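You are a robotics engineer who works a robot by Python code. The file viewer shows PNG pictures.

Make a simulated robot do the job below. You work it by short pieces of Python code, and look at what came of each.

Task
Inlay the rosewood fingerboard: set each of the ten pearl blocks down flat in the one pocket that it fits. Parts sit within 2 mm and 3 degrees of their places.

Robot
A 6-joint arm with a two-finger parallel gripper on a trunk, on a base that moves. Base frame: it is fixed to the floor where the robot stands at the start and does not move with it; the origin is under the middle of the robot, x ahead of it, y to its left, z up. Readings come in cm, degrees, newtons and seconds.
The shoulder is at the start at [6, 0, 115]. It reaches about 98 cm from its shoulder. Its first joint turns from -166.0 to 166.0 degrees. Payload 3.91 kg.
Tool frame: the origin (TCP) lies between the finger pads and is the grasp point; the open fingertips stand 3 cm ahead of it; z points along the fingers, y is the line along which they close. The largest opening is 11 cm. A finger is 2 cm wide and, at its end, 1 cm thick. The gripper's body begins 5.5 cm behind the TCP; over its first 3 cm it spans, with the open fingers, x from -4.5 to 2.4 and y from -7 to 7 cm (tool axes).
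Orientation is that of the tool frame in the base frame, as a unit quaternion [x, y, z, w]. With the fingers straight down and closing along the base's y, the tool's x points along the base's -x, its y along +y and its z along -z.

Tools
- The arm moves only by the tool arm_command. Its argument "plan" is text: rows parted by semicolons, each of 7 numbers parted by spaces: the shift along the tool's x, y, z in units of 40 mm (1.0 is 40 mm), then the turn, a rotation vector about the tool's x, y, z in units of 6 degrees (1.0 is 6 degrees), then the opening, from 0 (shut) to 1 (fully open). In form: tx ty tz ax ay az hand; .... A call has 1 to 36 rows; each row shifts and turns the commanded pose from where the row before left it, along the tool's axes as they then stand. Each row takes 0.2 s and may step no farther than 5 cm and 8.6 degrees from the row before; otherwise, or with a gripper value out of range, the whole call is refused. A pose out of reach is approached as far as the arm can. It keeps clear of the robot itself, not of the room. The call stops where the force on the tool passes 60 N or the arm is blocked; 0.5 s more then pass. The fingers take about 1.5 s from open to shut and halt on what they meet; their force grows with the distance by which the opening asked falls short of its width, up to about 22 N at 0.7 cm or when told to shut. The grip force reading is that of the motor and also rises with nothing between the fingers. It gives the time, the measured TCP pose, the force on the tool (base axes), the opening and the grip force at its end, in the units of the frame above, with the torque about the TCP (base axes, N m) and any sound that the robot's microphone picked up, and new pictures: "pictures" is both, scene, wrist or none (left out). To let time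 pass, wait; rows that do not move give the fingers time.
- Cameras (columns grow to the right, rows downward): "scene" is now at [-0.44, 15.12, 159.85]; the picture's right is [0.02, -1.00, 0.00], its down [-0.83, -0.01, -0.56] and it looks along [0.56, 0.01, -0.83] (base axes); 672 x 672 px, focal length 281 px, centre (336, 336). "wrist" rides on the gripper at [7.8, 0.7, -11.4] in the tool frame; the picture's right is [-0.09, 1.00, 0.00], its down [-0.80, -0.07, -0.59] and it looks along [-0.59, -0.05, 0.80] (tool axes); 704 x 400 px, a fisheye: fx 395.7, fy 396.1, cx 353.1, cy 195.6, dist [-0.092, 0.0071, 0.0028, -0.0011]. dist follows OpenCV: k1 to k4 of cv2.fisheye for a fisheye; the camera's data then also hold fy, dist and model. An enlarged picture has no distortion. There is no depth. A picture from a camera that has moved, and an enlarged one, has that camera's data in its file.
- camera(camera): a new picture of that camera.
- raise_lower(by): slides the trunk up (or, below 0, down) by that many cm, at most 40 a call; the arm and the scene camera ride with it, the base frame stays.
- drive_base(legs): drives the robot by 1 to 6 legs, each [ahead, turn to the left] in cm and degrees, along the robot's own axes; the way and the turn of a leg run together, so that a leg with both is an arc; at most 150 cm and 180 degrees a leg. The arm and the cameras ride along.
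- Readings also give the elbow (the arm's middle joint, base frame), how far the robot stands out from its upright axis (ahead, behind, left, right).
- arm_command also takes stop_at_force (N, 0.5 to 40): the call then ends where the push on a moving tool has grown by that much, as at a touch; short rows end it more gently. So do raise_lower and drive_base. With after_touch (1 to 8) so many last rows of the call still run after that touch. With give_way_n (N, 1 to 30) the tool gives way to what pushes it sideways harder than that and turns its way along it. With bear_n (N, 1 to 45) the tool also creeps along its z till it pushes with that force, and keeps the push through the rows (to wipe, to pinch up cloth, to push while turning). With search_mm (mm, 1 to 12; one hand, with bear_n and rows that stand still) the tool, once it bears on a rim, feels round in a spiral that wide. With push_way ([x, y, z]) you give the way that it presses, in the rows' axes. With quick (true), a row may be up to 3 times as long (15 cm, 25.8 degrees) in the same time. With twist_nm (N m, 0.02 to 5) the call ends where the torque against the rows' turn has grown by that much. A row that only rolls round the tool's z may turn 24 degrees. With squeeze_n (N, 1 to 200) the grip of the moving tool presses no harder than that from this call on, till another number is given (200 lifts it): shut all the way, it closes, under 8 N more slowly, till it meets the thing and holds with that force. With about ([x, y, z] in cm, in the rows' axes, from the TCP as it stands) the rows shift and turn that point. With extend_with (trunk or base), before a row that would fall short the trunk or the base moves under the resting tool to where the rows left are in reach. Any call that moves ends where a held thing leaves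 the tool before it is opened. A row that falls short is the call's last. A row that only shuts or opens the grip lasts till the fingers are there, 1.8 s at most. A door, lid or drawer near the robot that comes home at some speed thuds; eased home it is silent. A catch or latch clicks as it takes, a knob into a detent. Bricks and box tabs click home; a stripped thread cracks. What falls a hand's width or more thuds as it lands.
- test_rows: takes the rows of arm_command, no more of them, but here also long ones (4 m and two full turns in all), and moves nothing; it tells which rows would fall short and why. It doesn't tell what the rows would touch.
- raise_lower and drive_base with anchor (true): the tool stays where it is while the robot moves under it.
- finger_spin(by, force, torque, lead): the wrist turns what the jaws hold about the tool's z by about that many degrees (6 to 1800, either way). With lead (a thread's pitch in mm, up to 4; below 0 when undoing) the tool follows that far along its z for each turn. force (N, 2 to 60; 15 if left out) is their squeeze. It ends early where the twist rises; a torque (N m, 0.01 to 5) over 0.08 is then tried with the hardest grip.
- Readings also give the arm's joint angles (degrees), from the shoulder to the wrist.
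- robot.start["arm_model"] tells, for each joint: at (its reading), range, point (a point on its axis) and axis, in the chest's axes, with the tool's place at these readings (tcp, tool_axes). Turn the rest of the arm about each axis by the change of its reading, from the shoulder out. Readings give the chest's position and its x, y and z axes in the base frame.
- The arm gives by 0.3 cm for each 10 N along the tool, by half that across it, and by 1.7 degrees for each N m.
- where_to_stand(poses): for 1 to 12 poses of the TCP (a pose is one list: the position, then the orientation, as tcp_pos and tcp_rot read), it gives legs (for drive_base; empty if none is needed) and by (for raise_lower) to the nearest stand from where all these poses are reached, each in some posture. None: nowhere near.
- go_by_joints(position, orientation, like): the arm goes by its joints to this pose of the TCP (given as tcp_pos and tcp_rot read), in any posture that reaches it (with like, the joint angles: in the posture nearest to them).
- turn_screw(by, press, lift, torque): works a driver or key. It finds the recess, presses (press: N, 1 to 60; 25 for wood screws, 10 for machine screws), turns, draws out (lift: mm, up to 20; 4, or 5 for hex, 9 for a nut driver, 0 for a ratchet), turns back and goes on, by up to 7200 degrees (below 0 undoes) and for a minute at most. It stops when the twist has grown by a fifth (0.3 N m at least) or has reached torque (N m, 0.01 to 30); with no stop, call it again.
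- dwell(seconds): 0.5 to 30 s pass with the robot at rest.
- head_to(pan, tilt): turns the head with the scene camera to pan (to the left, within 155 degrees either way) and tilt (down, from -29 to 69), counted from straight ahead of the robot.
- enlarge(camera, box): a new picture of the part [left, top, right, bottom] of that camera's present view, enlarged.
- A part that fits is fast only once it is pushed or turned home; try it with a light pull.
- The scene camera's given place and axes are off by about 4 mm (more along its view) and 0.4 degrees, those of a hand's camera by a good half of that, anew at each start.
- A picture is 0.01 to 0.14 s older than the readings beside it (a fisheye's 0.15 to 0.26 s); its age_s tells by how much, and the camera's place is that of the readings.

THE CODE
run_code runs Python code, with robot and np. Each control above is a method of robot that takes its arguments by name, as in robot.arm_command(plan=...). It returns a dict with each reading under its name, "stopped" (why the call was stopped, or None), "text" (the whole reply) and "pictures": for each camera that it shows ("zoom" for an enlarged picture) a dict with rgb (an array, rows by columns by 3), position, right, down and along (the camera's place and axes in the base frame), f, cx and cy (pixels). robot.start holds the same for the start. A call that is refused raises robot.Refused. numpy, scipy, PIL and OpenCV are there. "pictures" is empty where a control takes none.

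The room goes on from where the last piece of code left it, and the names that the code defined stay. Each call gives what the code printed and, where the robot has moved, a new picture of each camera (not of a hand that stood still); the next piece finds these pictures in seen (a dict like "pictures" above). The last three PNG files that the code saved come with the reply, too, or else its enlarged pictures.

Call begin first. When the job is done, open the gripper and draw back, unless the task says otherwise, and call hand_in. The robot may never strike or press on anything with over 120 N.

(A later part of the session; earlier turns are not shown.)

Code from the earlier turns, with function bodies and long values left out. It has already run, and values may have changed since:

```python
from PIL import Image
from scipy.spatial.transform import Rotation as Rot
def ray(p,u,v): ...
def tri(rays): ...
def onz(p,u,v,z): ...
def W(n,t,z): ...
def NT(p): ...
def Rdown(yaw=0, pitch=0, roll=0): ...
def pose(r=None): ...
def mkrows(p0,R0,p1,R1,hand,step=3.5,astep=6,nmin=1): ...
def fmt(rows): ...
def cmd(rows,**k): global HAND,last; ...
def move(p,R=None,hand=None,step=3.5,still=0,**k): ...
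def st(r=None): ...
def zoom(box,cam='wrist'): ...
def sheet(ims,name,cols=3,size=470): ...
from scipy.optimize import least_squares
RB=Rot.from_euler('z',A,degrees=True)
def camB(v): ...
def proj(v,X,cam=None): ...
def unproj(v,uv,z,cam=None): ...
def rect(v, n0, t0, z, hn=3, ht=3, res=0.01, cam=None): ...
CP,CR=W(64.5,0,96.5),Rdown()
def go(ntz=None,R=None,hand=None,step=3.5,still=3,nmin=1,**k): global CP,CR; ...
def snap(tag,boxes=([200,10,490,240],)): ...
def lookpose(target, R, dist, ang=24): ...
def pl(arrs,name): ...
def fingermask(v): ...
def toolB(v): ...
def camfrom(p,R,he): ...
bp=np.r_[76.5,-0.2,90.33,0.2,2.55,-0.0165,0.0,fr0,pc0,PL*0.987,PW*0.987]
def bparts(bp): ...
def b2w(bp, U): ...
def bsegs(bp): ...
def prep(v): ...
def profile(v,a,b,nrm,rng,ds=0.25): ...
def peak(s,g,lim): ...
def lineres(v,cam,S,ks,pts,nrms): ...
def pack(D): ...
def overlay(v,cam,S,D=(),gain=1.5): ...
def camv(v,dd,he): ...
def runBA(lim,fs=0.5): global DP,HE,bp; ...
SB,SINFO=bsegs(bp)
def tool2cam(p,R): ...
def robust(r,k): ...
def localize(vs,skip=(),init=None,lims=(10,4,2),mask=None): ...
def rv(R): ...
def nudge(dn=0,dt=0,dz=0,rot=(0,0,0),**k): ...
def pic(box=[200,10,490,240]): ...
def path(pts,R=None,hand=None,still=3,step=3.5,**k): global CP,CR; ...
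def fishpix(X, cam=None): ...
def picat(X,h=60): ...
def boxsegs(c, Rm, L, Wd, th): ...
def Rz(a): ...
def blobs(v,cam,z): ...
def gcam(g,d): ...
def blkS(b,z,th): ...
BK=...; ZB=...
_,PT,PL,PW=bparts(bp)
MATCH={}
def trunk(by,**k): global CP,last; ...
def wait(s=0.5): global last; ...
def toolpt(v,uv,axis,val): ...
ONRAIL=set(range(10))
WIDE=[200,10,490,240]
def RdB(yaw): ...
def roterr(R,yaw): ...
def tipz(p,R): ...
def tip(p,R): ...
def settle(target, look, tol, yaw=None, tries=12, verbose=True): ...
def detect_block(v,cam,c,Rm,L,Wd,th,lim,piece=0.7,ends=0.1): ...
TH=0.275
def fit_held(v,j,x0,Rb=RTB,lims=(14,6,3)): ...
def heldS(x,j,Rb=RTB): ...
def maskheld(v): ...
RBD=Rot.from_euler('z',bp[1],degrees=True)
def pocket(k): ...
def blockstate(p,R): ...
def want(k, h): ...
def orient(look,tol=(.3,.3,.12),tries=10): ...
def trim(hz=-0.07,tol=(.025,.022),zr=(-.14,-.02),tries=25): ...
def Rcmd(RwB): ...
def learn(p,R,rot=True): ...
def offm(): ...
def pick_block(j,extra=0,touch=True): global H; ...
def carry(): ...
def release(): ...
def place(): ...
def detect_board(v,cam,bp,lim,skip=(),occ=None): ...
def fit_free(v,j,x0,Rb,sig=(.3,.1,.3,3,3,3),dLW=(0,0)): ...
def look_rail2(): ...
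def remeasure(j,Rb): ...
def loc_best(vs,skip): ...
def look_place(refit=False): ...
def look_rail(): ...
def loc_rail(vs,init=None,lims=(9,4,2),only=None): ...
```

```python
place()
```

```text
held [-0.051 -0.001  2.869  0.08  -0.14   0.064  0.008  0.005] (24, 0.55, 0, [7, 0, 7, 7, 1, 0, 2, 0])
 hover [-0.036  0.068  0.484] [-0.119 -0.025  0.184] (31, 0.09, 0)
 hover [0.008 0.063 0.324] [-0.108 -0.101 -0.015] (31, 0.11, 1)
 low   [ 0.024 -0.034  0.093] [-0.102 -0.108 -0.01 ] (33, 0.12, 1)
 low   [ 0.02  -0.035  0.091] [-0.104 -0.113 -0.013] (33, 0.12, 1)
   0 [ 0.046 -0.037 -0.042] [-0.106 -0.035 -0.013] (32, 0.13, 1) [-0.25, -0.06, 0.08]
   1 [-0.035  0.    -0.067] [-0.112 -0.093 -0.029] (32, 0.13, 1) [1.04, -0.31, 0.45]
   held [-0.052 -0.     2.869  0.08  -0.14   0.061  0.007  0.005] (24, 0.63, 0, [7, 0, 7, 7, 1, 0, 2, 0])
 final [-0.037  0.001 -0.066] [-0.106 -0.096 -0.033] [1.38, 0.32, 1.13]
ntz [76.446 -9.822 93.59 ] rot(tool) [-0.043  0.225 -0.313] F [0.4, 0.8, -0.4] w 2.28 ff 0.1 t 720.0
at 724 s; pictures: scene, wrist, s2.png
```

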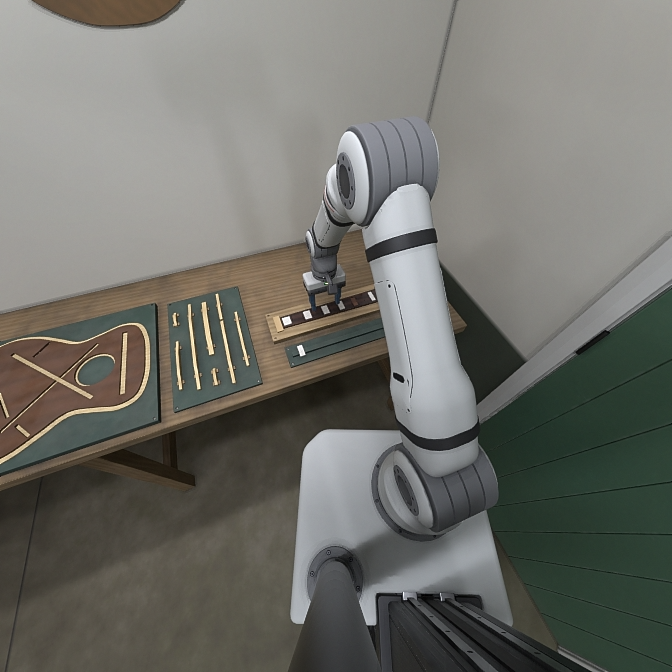

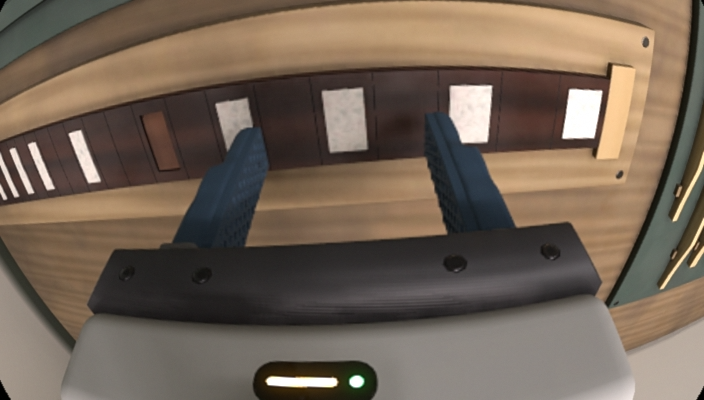

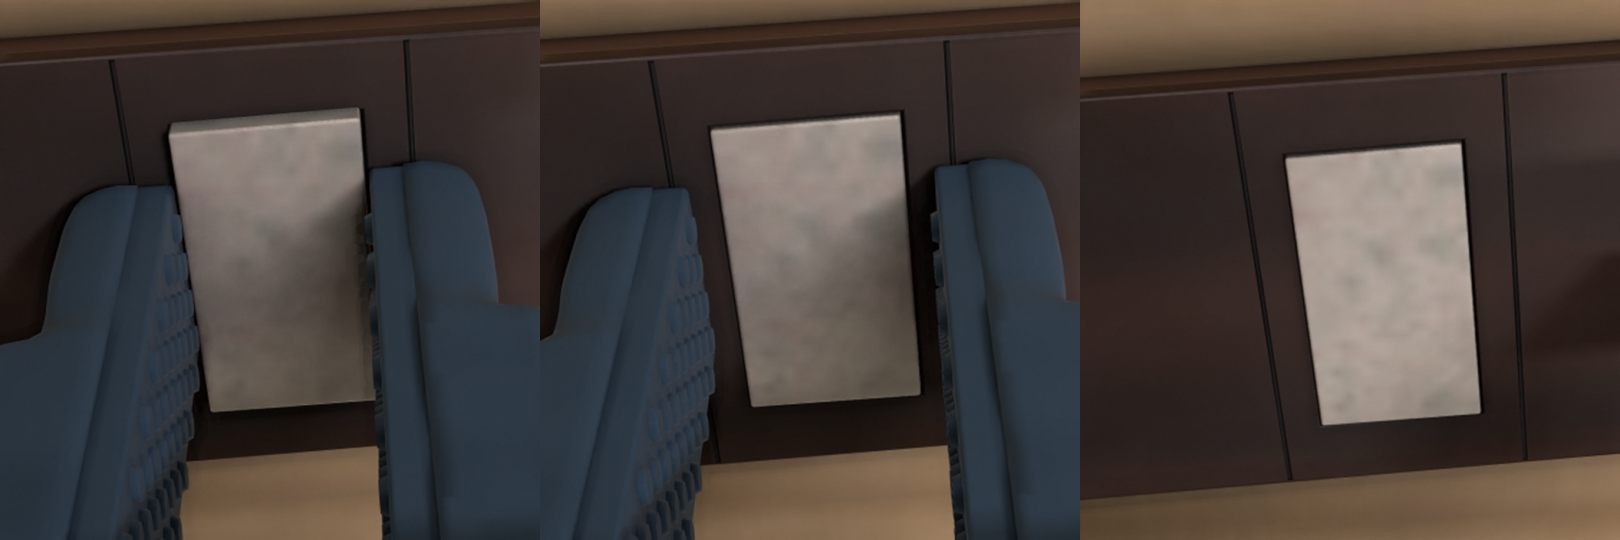

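```python
pick_block(0)
```

```text
hover [0.069 0.069 0.402] [ 0.127  0.078 -0.029] (60, 0.24, 1)
 touch [-0.015 -0.02  -0.3  ] [-0.07, -0.03, -0.09]
 touch [ 0.01  -0.02  -0.339] [-0.12, -0.34, 1.01]
 touch [ 0.008 -0.017 -0.339] [-0.57, -0.42, 2.8]
  e [ 0.023 -0.017 -0.048] [ 0.133  0.054 -0.019] (60, 0.19, 1) [-0.27, 0.35, 0.67]
  e [ 0.035 -0.017  0.03 ] [ 0.134  0.054 -0.024] (60, 0.2, 0) [0.18, -0.18, -0.42]
  e [ 0.035 -0.017  0.03 ] [ 0.134  0.054 -0.021] (60, 0.2, 0) [0.06, 0.01, 0.07]
  e [ 0.035 -0.018  0.029] [ 0.134  0.054 -0.02 ] (60, 0.23, 0) [-0.03, 0.37, -0.19]
 open  [ 0.012  0.015  2.896 -0.134  0.048  0.036  0.006  0.006] (46, 0.45, 0, [6, 0, 6, 6, 14, 0, 14, 0])
ntz [65.007  1.758 92.76 ] rot(tool) [ 0.247 -0.069 -0.201] F [0.0, 0.0, 0.0] w 1.42 ff 6.2 t 743.2
 shut  [ 0.003 -0.003  2.896 -0.133  0.042  0.156  0.021  0.011] (23, 0.38, 0, [5, 0, 6, 6, 2, 0, 4, 0])
 lift  [ 0.002 -0.001  2.896 -0.133  0.042  0.136  0.021  0.012] (22, 0.44, 0, [5, 0, 6, 6, 2, 0, 3, 0])
at 745 s; pictures: scene, wrist, s1.png
```

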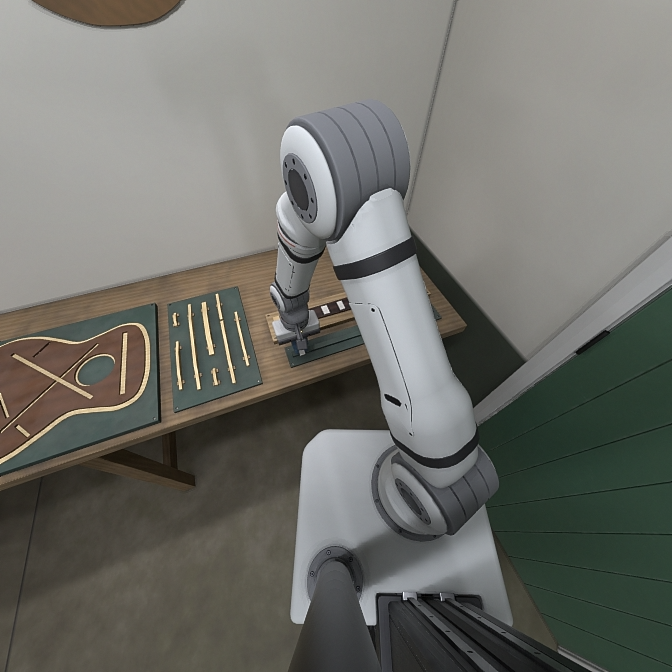

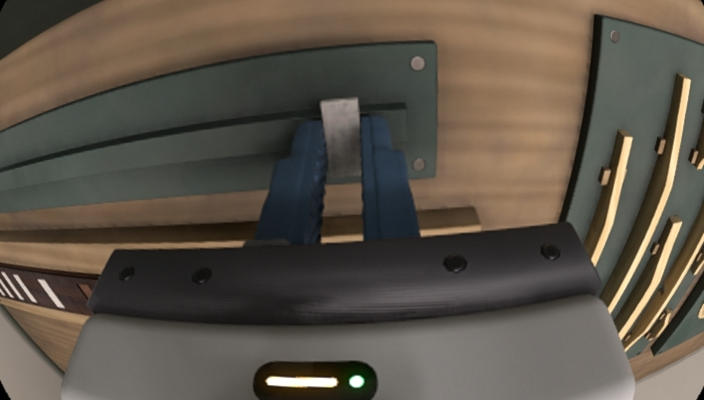

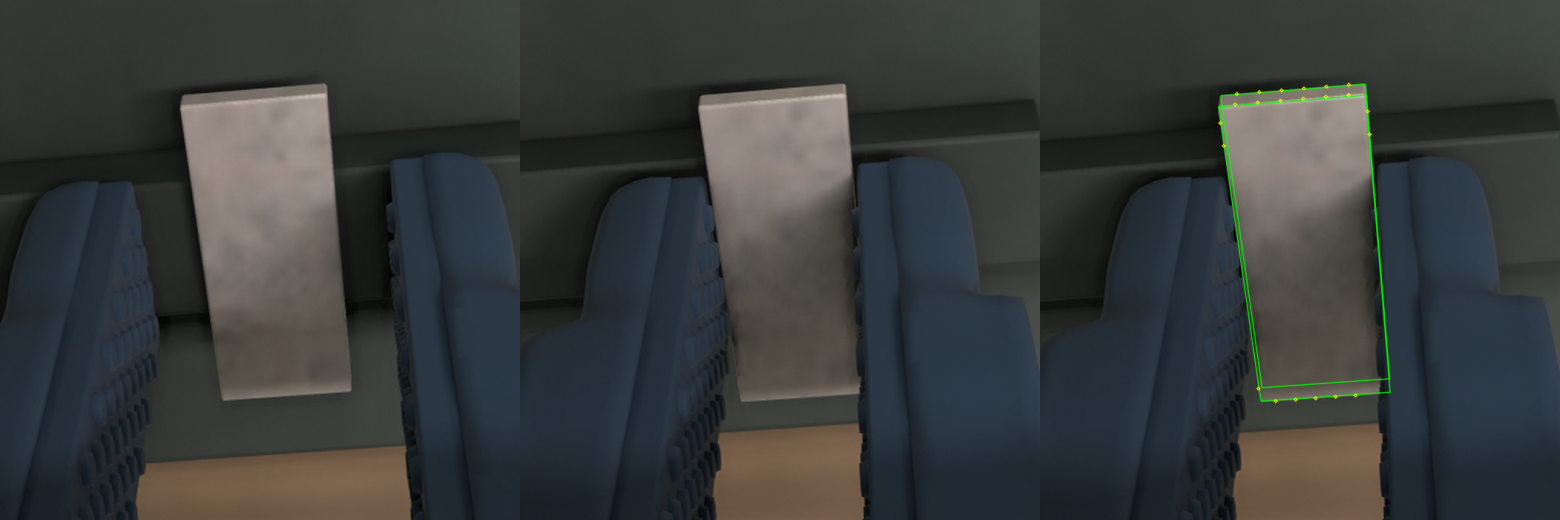

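```python
place()
```

```text
held [ 0.001 -0.002  2.896 -0.132  0.036  0.141  0.022  0.014] (23, 0.35, 0, [5, 0, 6, 6, 2, 0, 4, 0])
 hover [0.019 0.03  0.377] [-0.119  0.225 -0.211] (44, 0.11, 0)
 hover [0.064 0.019 0.319] [-0.108  0.256  0.068] (44, 0.12, 0)
 low   [-0.033 -0.044  0.258] [-0.113  0.261  0.059] (45, 0.13, 1)
 low   [0.018 0.045 0.228] [-0.109  0.257  0.064] (43, 0.14, 0)
   0 [-0.019 -0.029 -0.103] [-0.019  0.126  0.106] (42, 0.13, 2) [0.12, 0.67, 0.66]
   held [-0.002 -0.001  2.896 -0.133  0.038  0.101  0.01   0.014] (24, 0.37, 0, [5, 0, 6, 6, 2, 0, 5, 0])
 final [-0.019 -0.028 -0.103] [-0.022  0.126  0.101] [0.04, 0.85, 0.45]
ntz [ 76.515 -19.654  93.41 ] rot(tool) [ 0.113  0.022 -0.56 ] F [-0.4, 0.8, 0.2] w 1.93 ff 0.1 t 759.4
at 763 s; pictures: scene, wrist, s2.png
```

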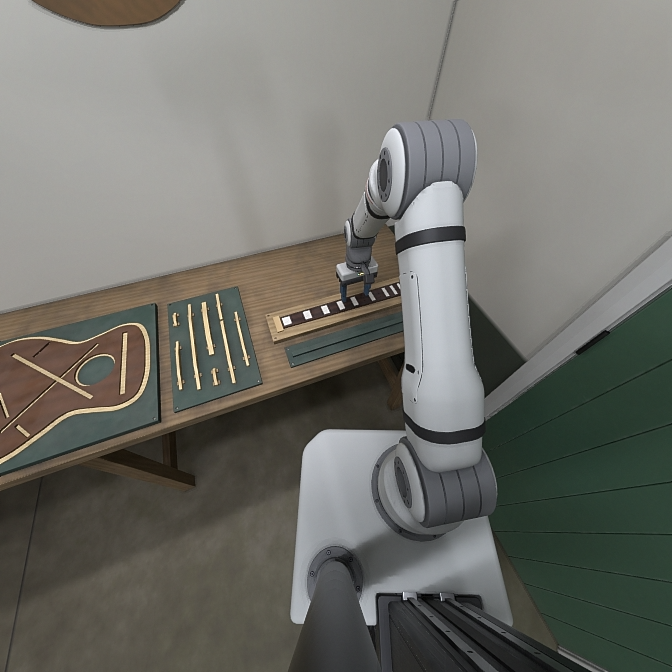

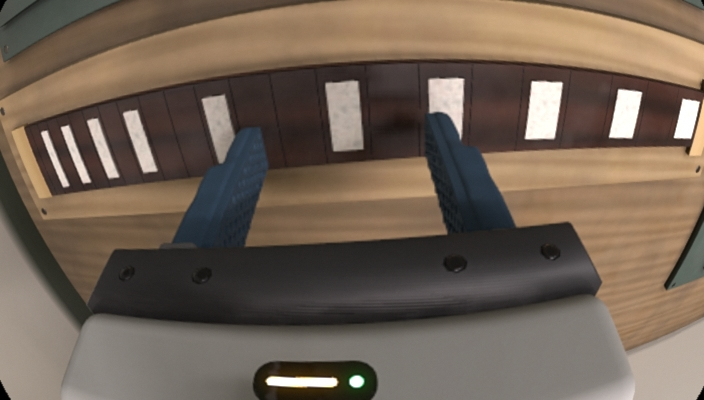

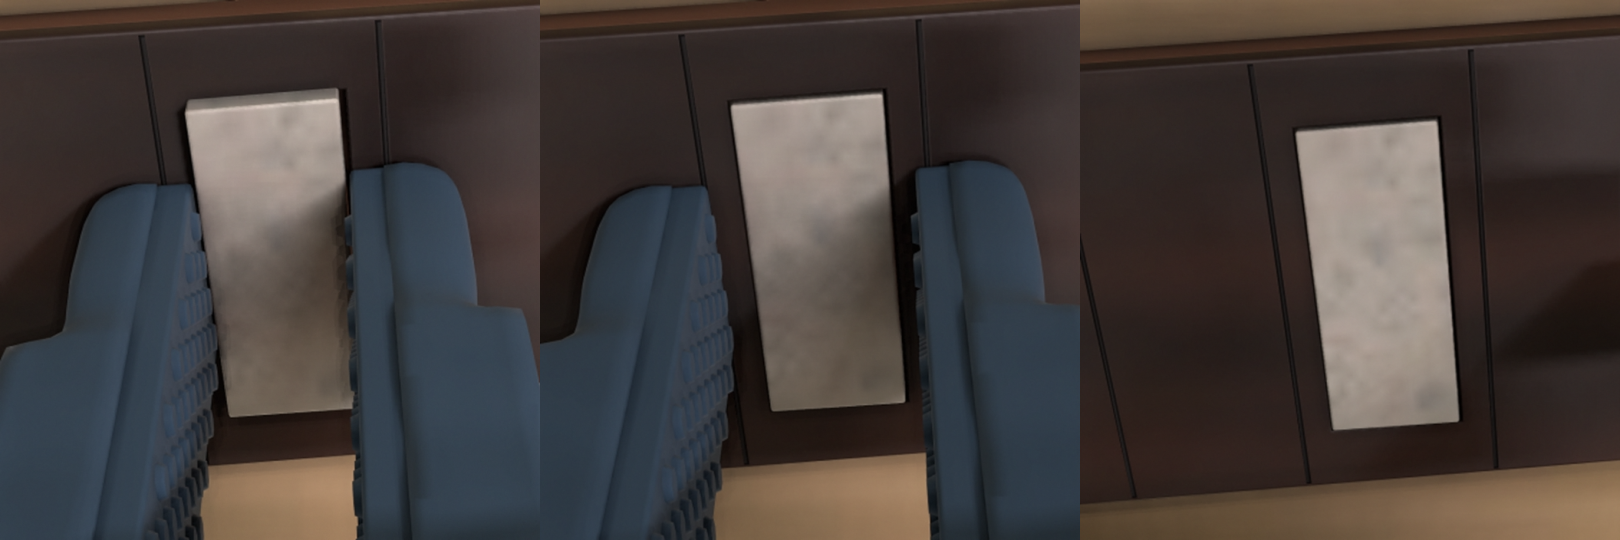

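```python
INV={k:j for j,k in MATCH.items()}
VS=[]
go((76.0,-20,99),Rdown(0),hand=1.0,still=6)
def collect(maxoff=15):
    wait();cam=tool2cam(NT(CP)+offm(),RB.inv()*CR)
    w=pic(WIDE);zs=[]
    for k in range(10):
        u=fishpix(pocket(k),cam)
        if np.linalg.norm(pocket(k)-cam[0])<27 and 30<u[0]<674 and 25<u[1]<215:
            h=62;uu=np.clip(u,[h,h],[704-h,400-h]);zs.append((k,pic([uu[0]-h,uu[1]-h,uu[0]+h,uu[1]+h])))
    p,R,q=loc_best([w],set(range(10)))
    VS.append(dict(w=w,zs=zs,p=p,R=R,q=q));print(NT(CP),p-NT(CP),q,[k for k,_ in zs])
for t in [-40,-33,-26,-19,-12,-5,2]:
    go((76.0,t,99));collect()
for y,ts in [(-90,[1,-8,-17,-26,-33]),(90,[-40,-31,-22,-13,-4])]:
    if y==90: go((76.5,-35,100),Rdown(0))
    for t in ts: go((76.5,t,98),Rdown(y));collect()
go((74,-10,102),Rdown(0))
```

```text
[ 76. -40.  99.] [-0.027 -0.353  0.049] (67, 0.04, 0) [5, 6, 7, 8, 9]
[ 76. -33.  99.] [ 0.04  -0.257 -0.175] (108, 0.05, 0) [4, 5, 6, 7, 8, 9]
[ 76. -26.  99.] [ 0.119 -0.094  0.071] (88, 0.07, 0) [2, 3, 4, 5, 6, 7, 8, 9]
[ 76. -19.  99.] [ 0.001 -0.19  -0.127] (78, 0.06, 0) [1, 2, 3, 4, 5, 6, 7]
[ 76. -12.  99.] [ 0.088 -0.24  -0.105] (65, 0.1, 0) [0, 1, 2, 3, 4, 5]
[76. -5. 99.] [ 0.237 -0.066 -0.203] (55, 0.08, 0) [0, 1, 2, 3, 4]
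[76.  2. 99.] [ 0.23  -0.172 -0.201] (31, 0.05, 0) [0, 1, 2]
[76.5  1.  98. ] [ 0.055 -0.186 -0.289] (57, 0.15, 0) [0, 1]
[76.5 -8.  98. ] [ 0.023 -0.273 -0.154] (86, 0.34, 5) [2, 3]
[ 76.5 -17.   98. ] [-0.006 -0.105 -0.185] (93, 0.24, 5) [3, 4]
[ 76.5 -26.   98. ] [-0.037 -0.14  -0.245] (105, 0.25, 8) [5, 6]
[ 76.5 -33.   98. ] [-0.043 -0.216 -0.27 ] (117, 0.18, 6) [6, 7, 8, 9]
[ 76.5 -40.   98. ] [ 0.119 -0.263 -0.161] (93, 0.16, 0) [7, 8, 9]
[ 76.5 -31.   98. ] [ 0.254 -0.183 -0.214] (111, 0.21, 5) [5, 6, 7]
[ 76.5 -22.   98. ] [ 0.002 -0.188 -0.258] (95, 0.32, 2) [3, 4, 5]
[ 76.5 -13.   98. ] [ 0.117 -0.215 -0.228] (85, 0.27, 2) [2, 3]
[76.5 -4.  98. ] [ 0.259 -0.295 -0.165] (65, 0.23, 1) [0, 1]
at 808 s; pictures: scene, wrist, 1476_zoom.png, 1477_zoom.png, 1478_zoom.png
```

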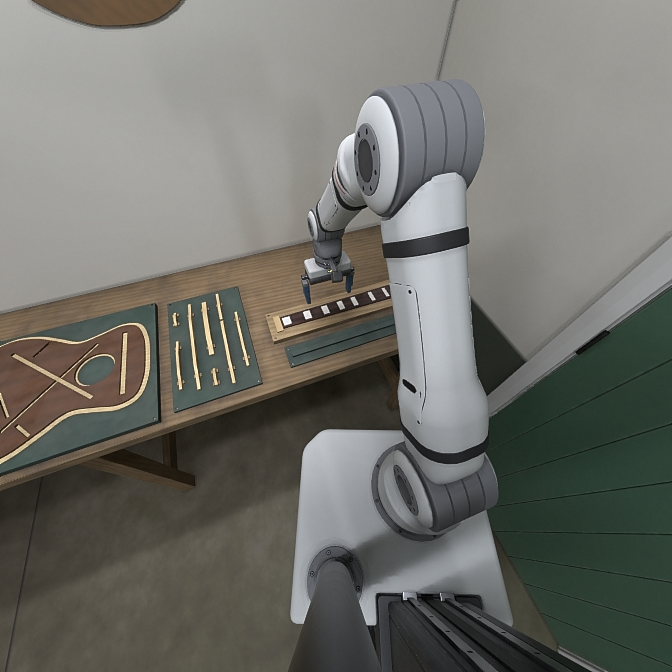

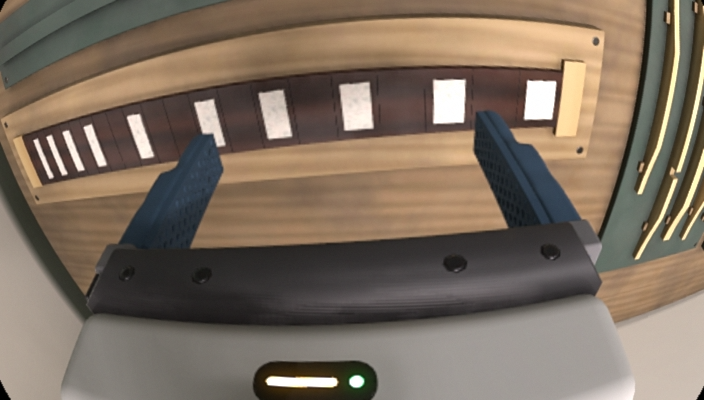

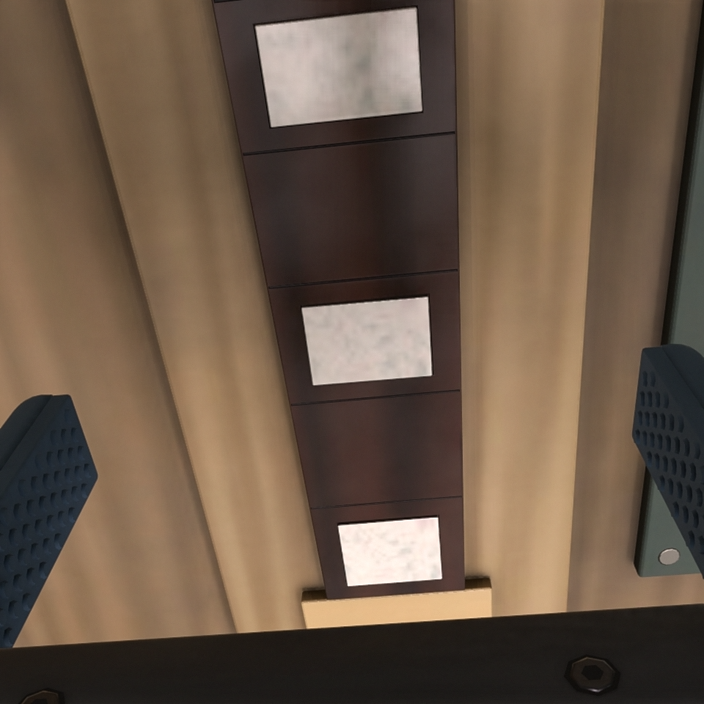

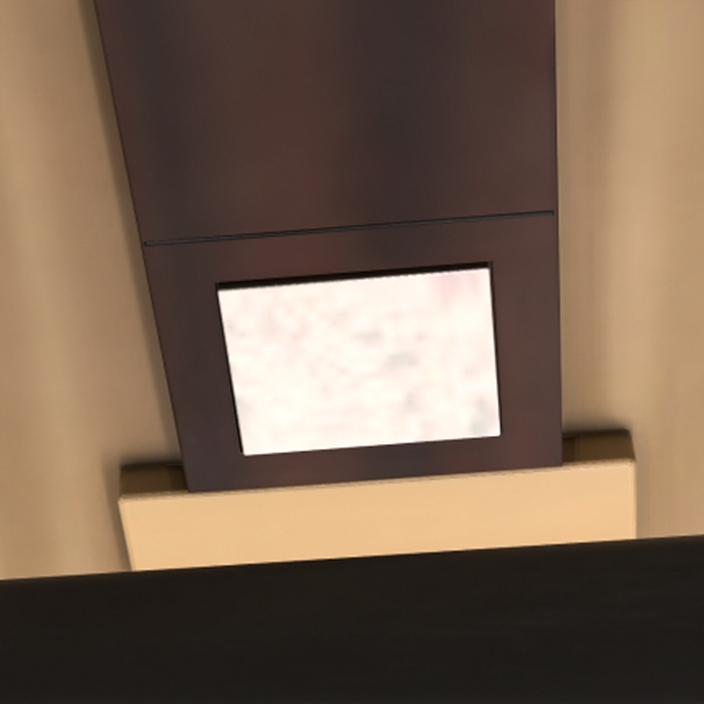

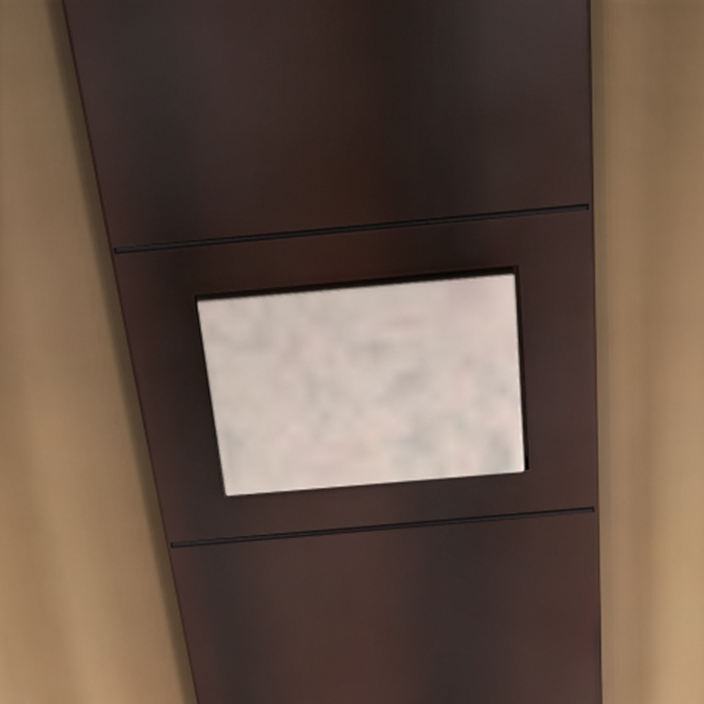

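```python
X=np.zeros((10,6));X[:,2]=0.05
def bpose(k,x): return pocket(k)+RBD.apply(x[:3]),(RBD*Rot.from_rotvec(x[3:],degrees=True)).as_matrix()
DD=np.zeros((len(VS),6))
def vcam(g,d): return tool2cam(g['p']+d[:3],g['R']*Rot.from_rotvec(d[3:],degrees=True))
for lim in (7,3,2):
    fd=[];bd=[]
    for gi,g in enumerate(VS):
        cam=vcam(g,DD[gi])
        for v in [g['w']]+[z for _,z in g['zs']]:
            D=detect_board(v,cam,bp,min(lim,3),set(range(10)))
            if D: fd.append((gi,v,pack(D)))
        for k,v in g['zs']:
            j=INV[k];D=detect_block(v,cam,*bpose(k,X[k]),BK[j,3],BK[j,4],TH,lim,piece=0.4,ends=0.12)
            D=[d for d in D if d[1]=='sil' and d[0]%2==0]
            if D: bd.append((gi,v,k,pack(D)))
    def res(x,parts=False):
        Xx=x[:60].reshape(10,6);d=x[60:].reshape(-1,6);cams=[vcam(g,dd) for g,dd in zip(VS,d)]
        Ss=[boxsegs(*bpose(k,Xx[k]),BK[INV[k],3],BK[INV[k],4],TH) for k in range(10)]
        r1=np.concatenate([lineres(v,cams[gi],SB,*P[:3]) for gi,v,P in fd]);r2=np.concatenate([lineres(v,cams[gi],Ss[k],*P[:3]) for gi,v,k,P in bd])
        if parts: return r1,r2
        return np.r_[robust(r1,.6)/.3,robust(r2,max(.6,lim/3))/.3,(d/[.1,.1,.1,.2,.2,.2]).ravel(),(Xx/[.5,.5,.5,10,10,10]).ravel()]
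    s=least_squares(res,np.r_[X.ravel(),DD.ravel()],max_nfev=8);X=s.x[:60].reshape(10,6);DD=s.x[60:].reshape(-1,6)
    r1,r2=res(s.x,True);print(lim,len(r1),1.48*np.median(np.abs(r1)),len(r2),1.48*np.median(np.abs(r2)))
print('pocket: across, along, top above board (mm) | tilt, tilt, turn (deg)')
for k in range(10): print(k,(X[k,:3]*10).round(2),X[k,3:].round(2))
ims=[]
for side in (1,-1):
    for k in range(10):
        c=[(side*(vcam(g,d)[0][1]-PT[k]),v,vcam(g,d)) for g,d in zip(VS,DD) for kk,v in g['zs'] if kk==k and not v['bad'][tuple(np.clip(proj(v,pocket(k),vcam(g,d)),0,703).astype(int)[::-1])]]
        _,v,cam=max(c,key=lambda q:q[0]);ims.append(rect(v,pocket(k)[0],pocket(k)[1],bp[2],2.6,1.5,0.008,cam))
sheet(ims,'s1.png',10,200)
```

```text
7 4137 0.331011563981782 936 0.2615377409133728
3 4135 0.32215880165753685 936 0.25078913373139333
2 4129 0.3133180359367006 937 0.2475330484579411
pocket: across, along, top above board (mm) | tilt, tilt, turn (deg)
0 [-0.04  0.13  0.74] [0.12 0.08 0.35]
1 [0.1  0.09 0.74] [ 0.22 -0.01 -0.39]
2 [-0.14  0.02  0.7 ] [-0.43 -0.07 -0.06]
3 [-0.17  0.18  0.76] [-0.13  0.01  0.06]
4 [-0.15 -0.05  0.73] [-0.45 -0.04 -0.17]
5 [ 0.11 -0.06  0.74] [-0.63  0.09  0.08]
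6 [-0.12  0.29  0.73] [-1.08  0.03 -0.19]
7 [-0.14  0.01  0.72] [0.44 0.02 0.03]
8 [0.12 0.03 0.77] [-1.42 -0.03 -0.13]
9 [-0.03 -0.17  0.73] [-0.24 -0.13 -0.1 ]
at 808 s; pictures: s1.png
```

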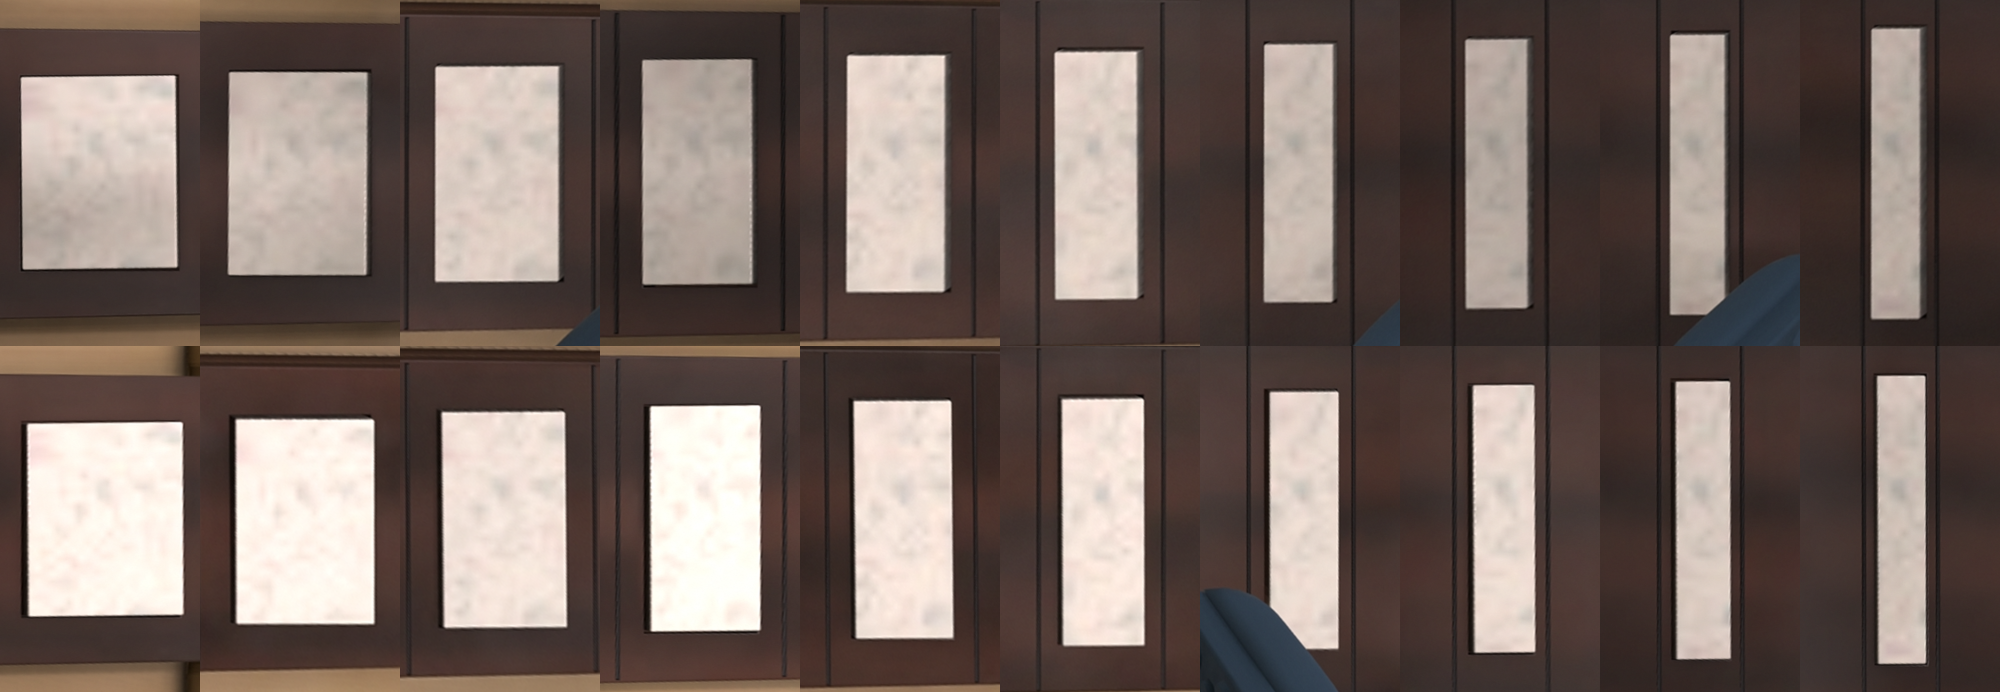

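```python
go((74,-10,110),hand=1.0,still=0)
go(NT(np.array([56,-16,116.])),Rdown(-15),still=4);st()
z1=zoom([240,240,460,400],'scene')
Image.fromarray(z1['rgb']).save('s1.png')
```

```text
ntz [ 46.037 -35.444 116.06 ] rot(tool) [ 0.135 -0.091 14.819] F [0.0, 0.4, 0.1] w 10.98 ff 0.0 t 812.8
at 813 s; pictures: scene, wrist, s1.png
```

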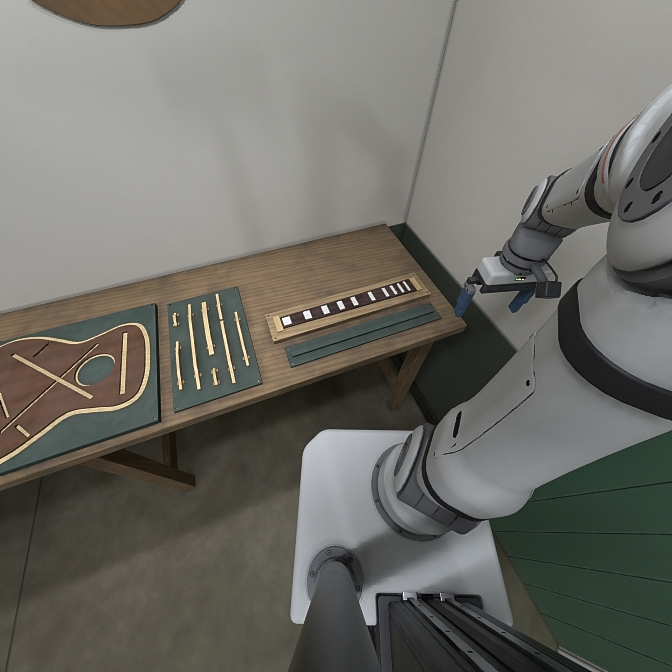

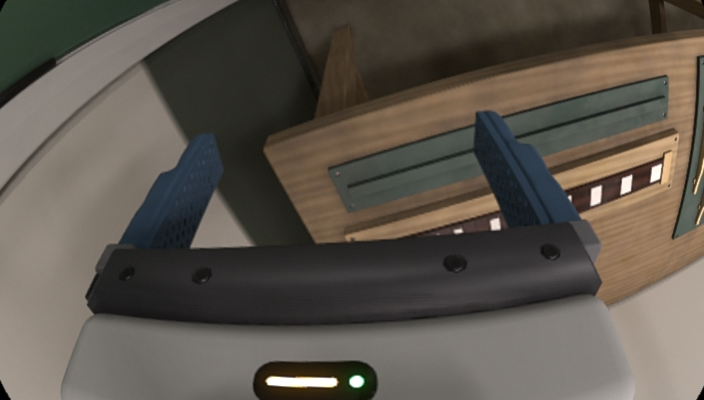

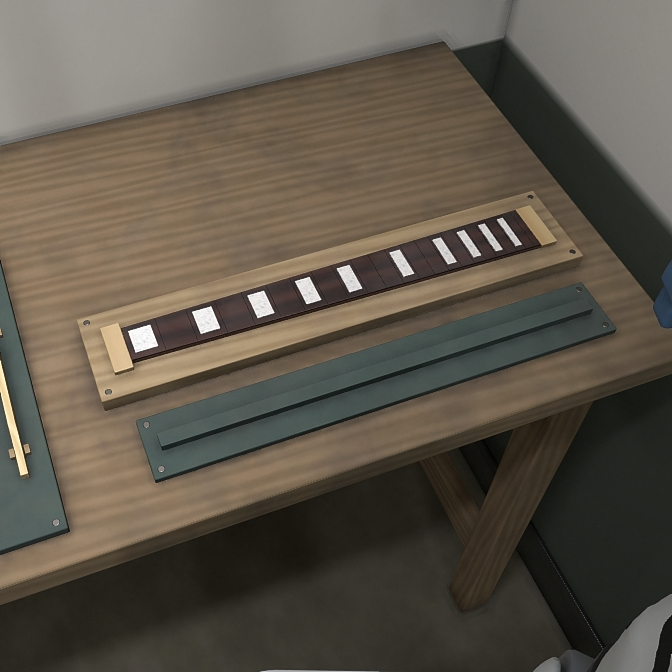

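Request:
hand_in()

```text
Handed in.
```

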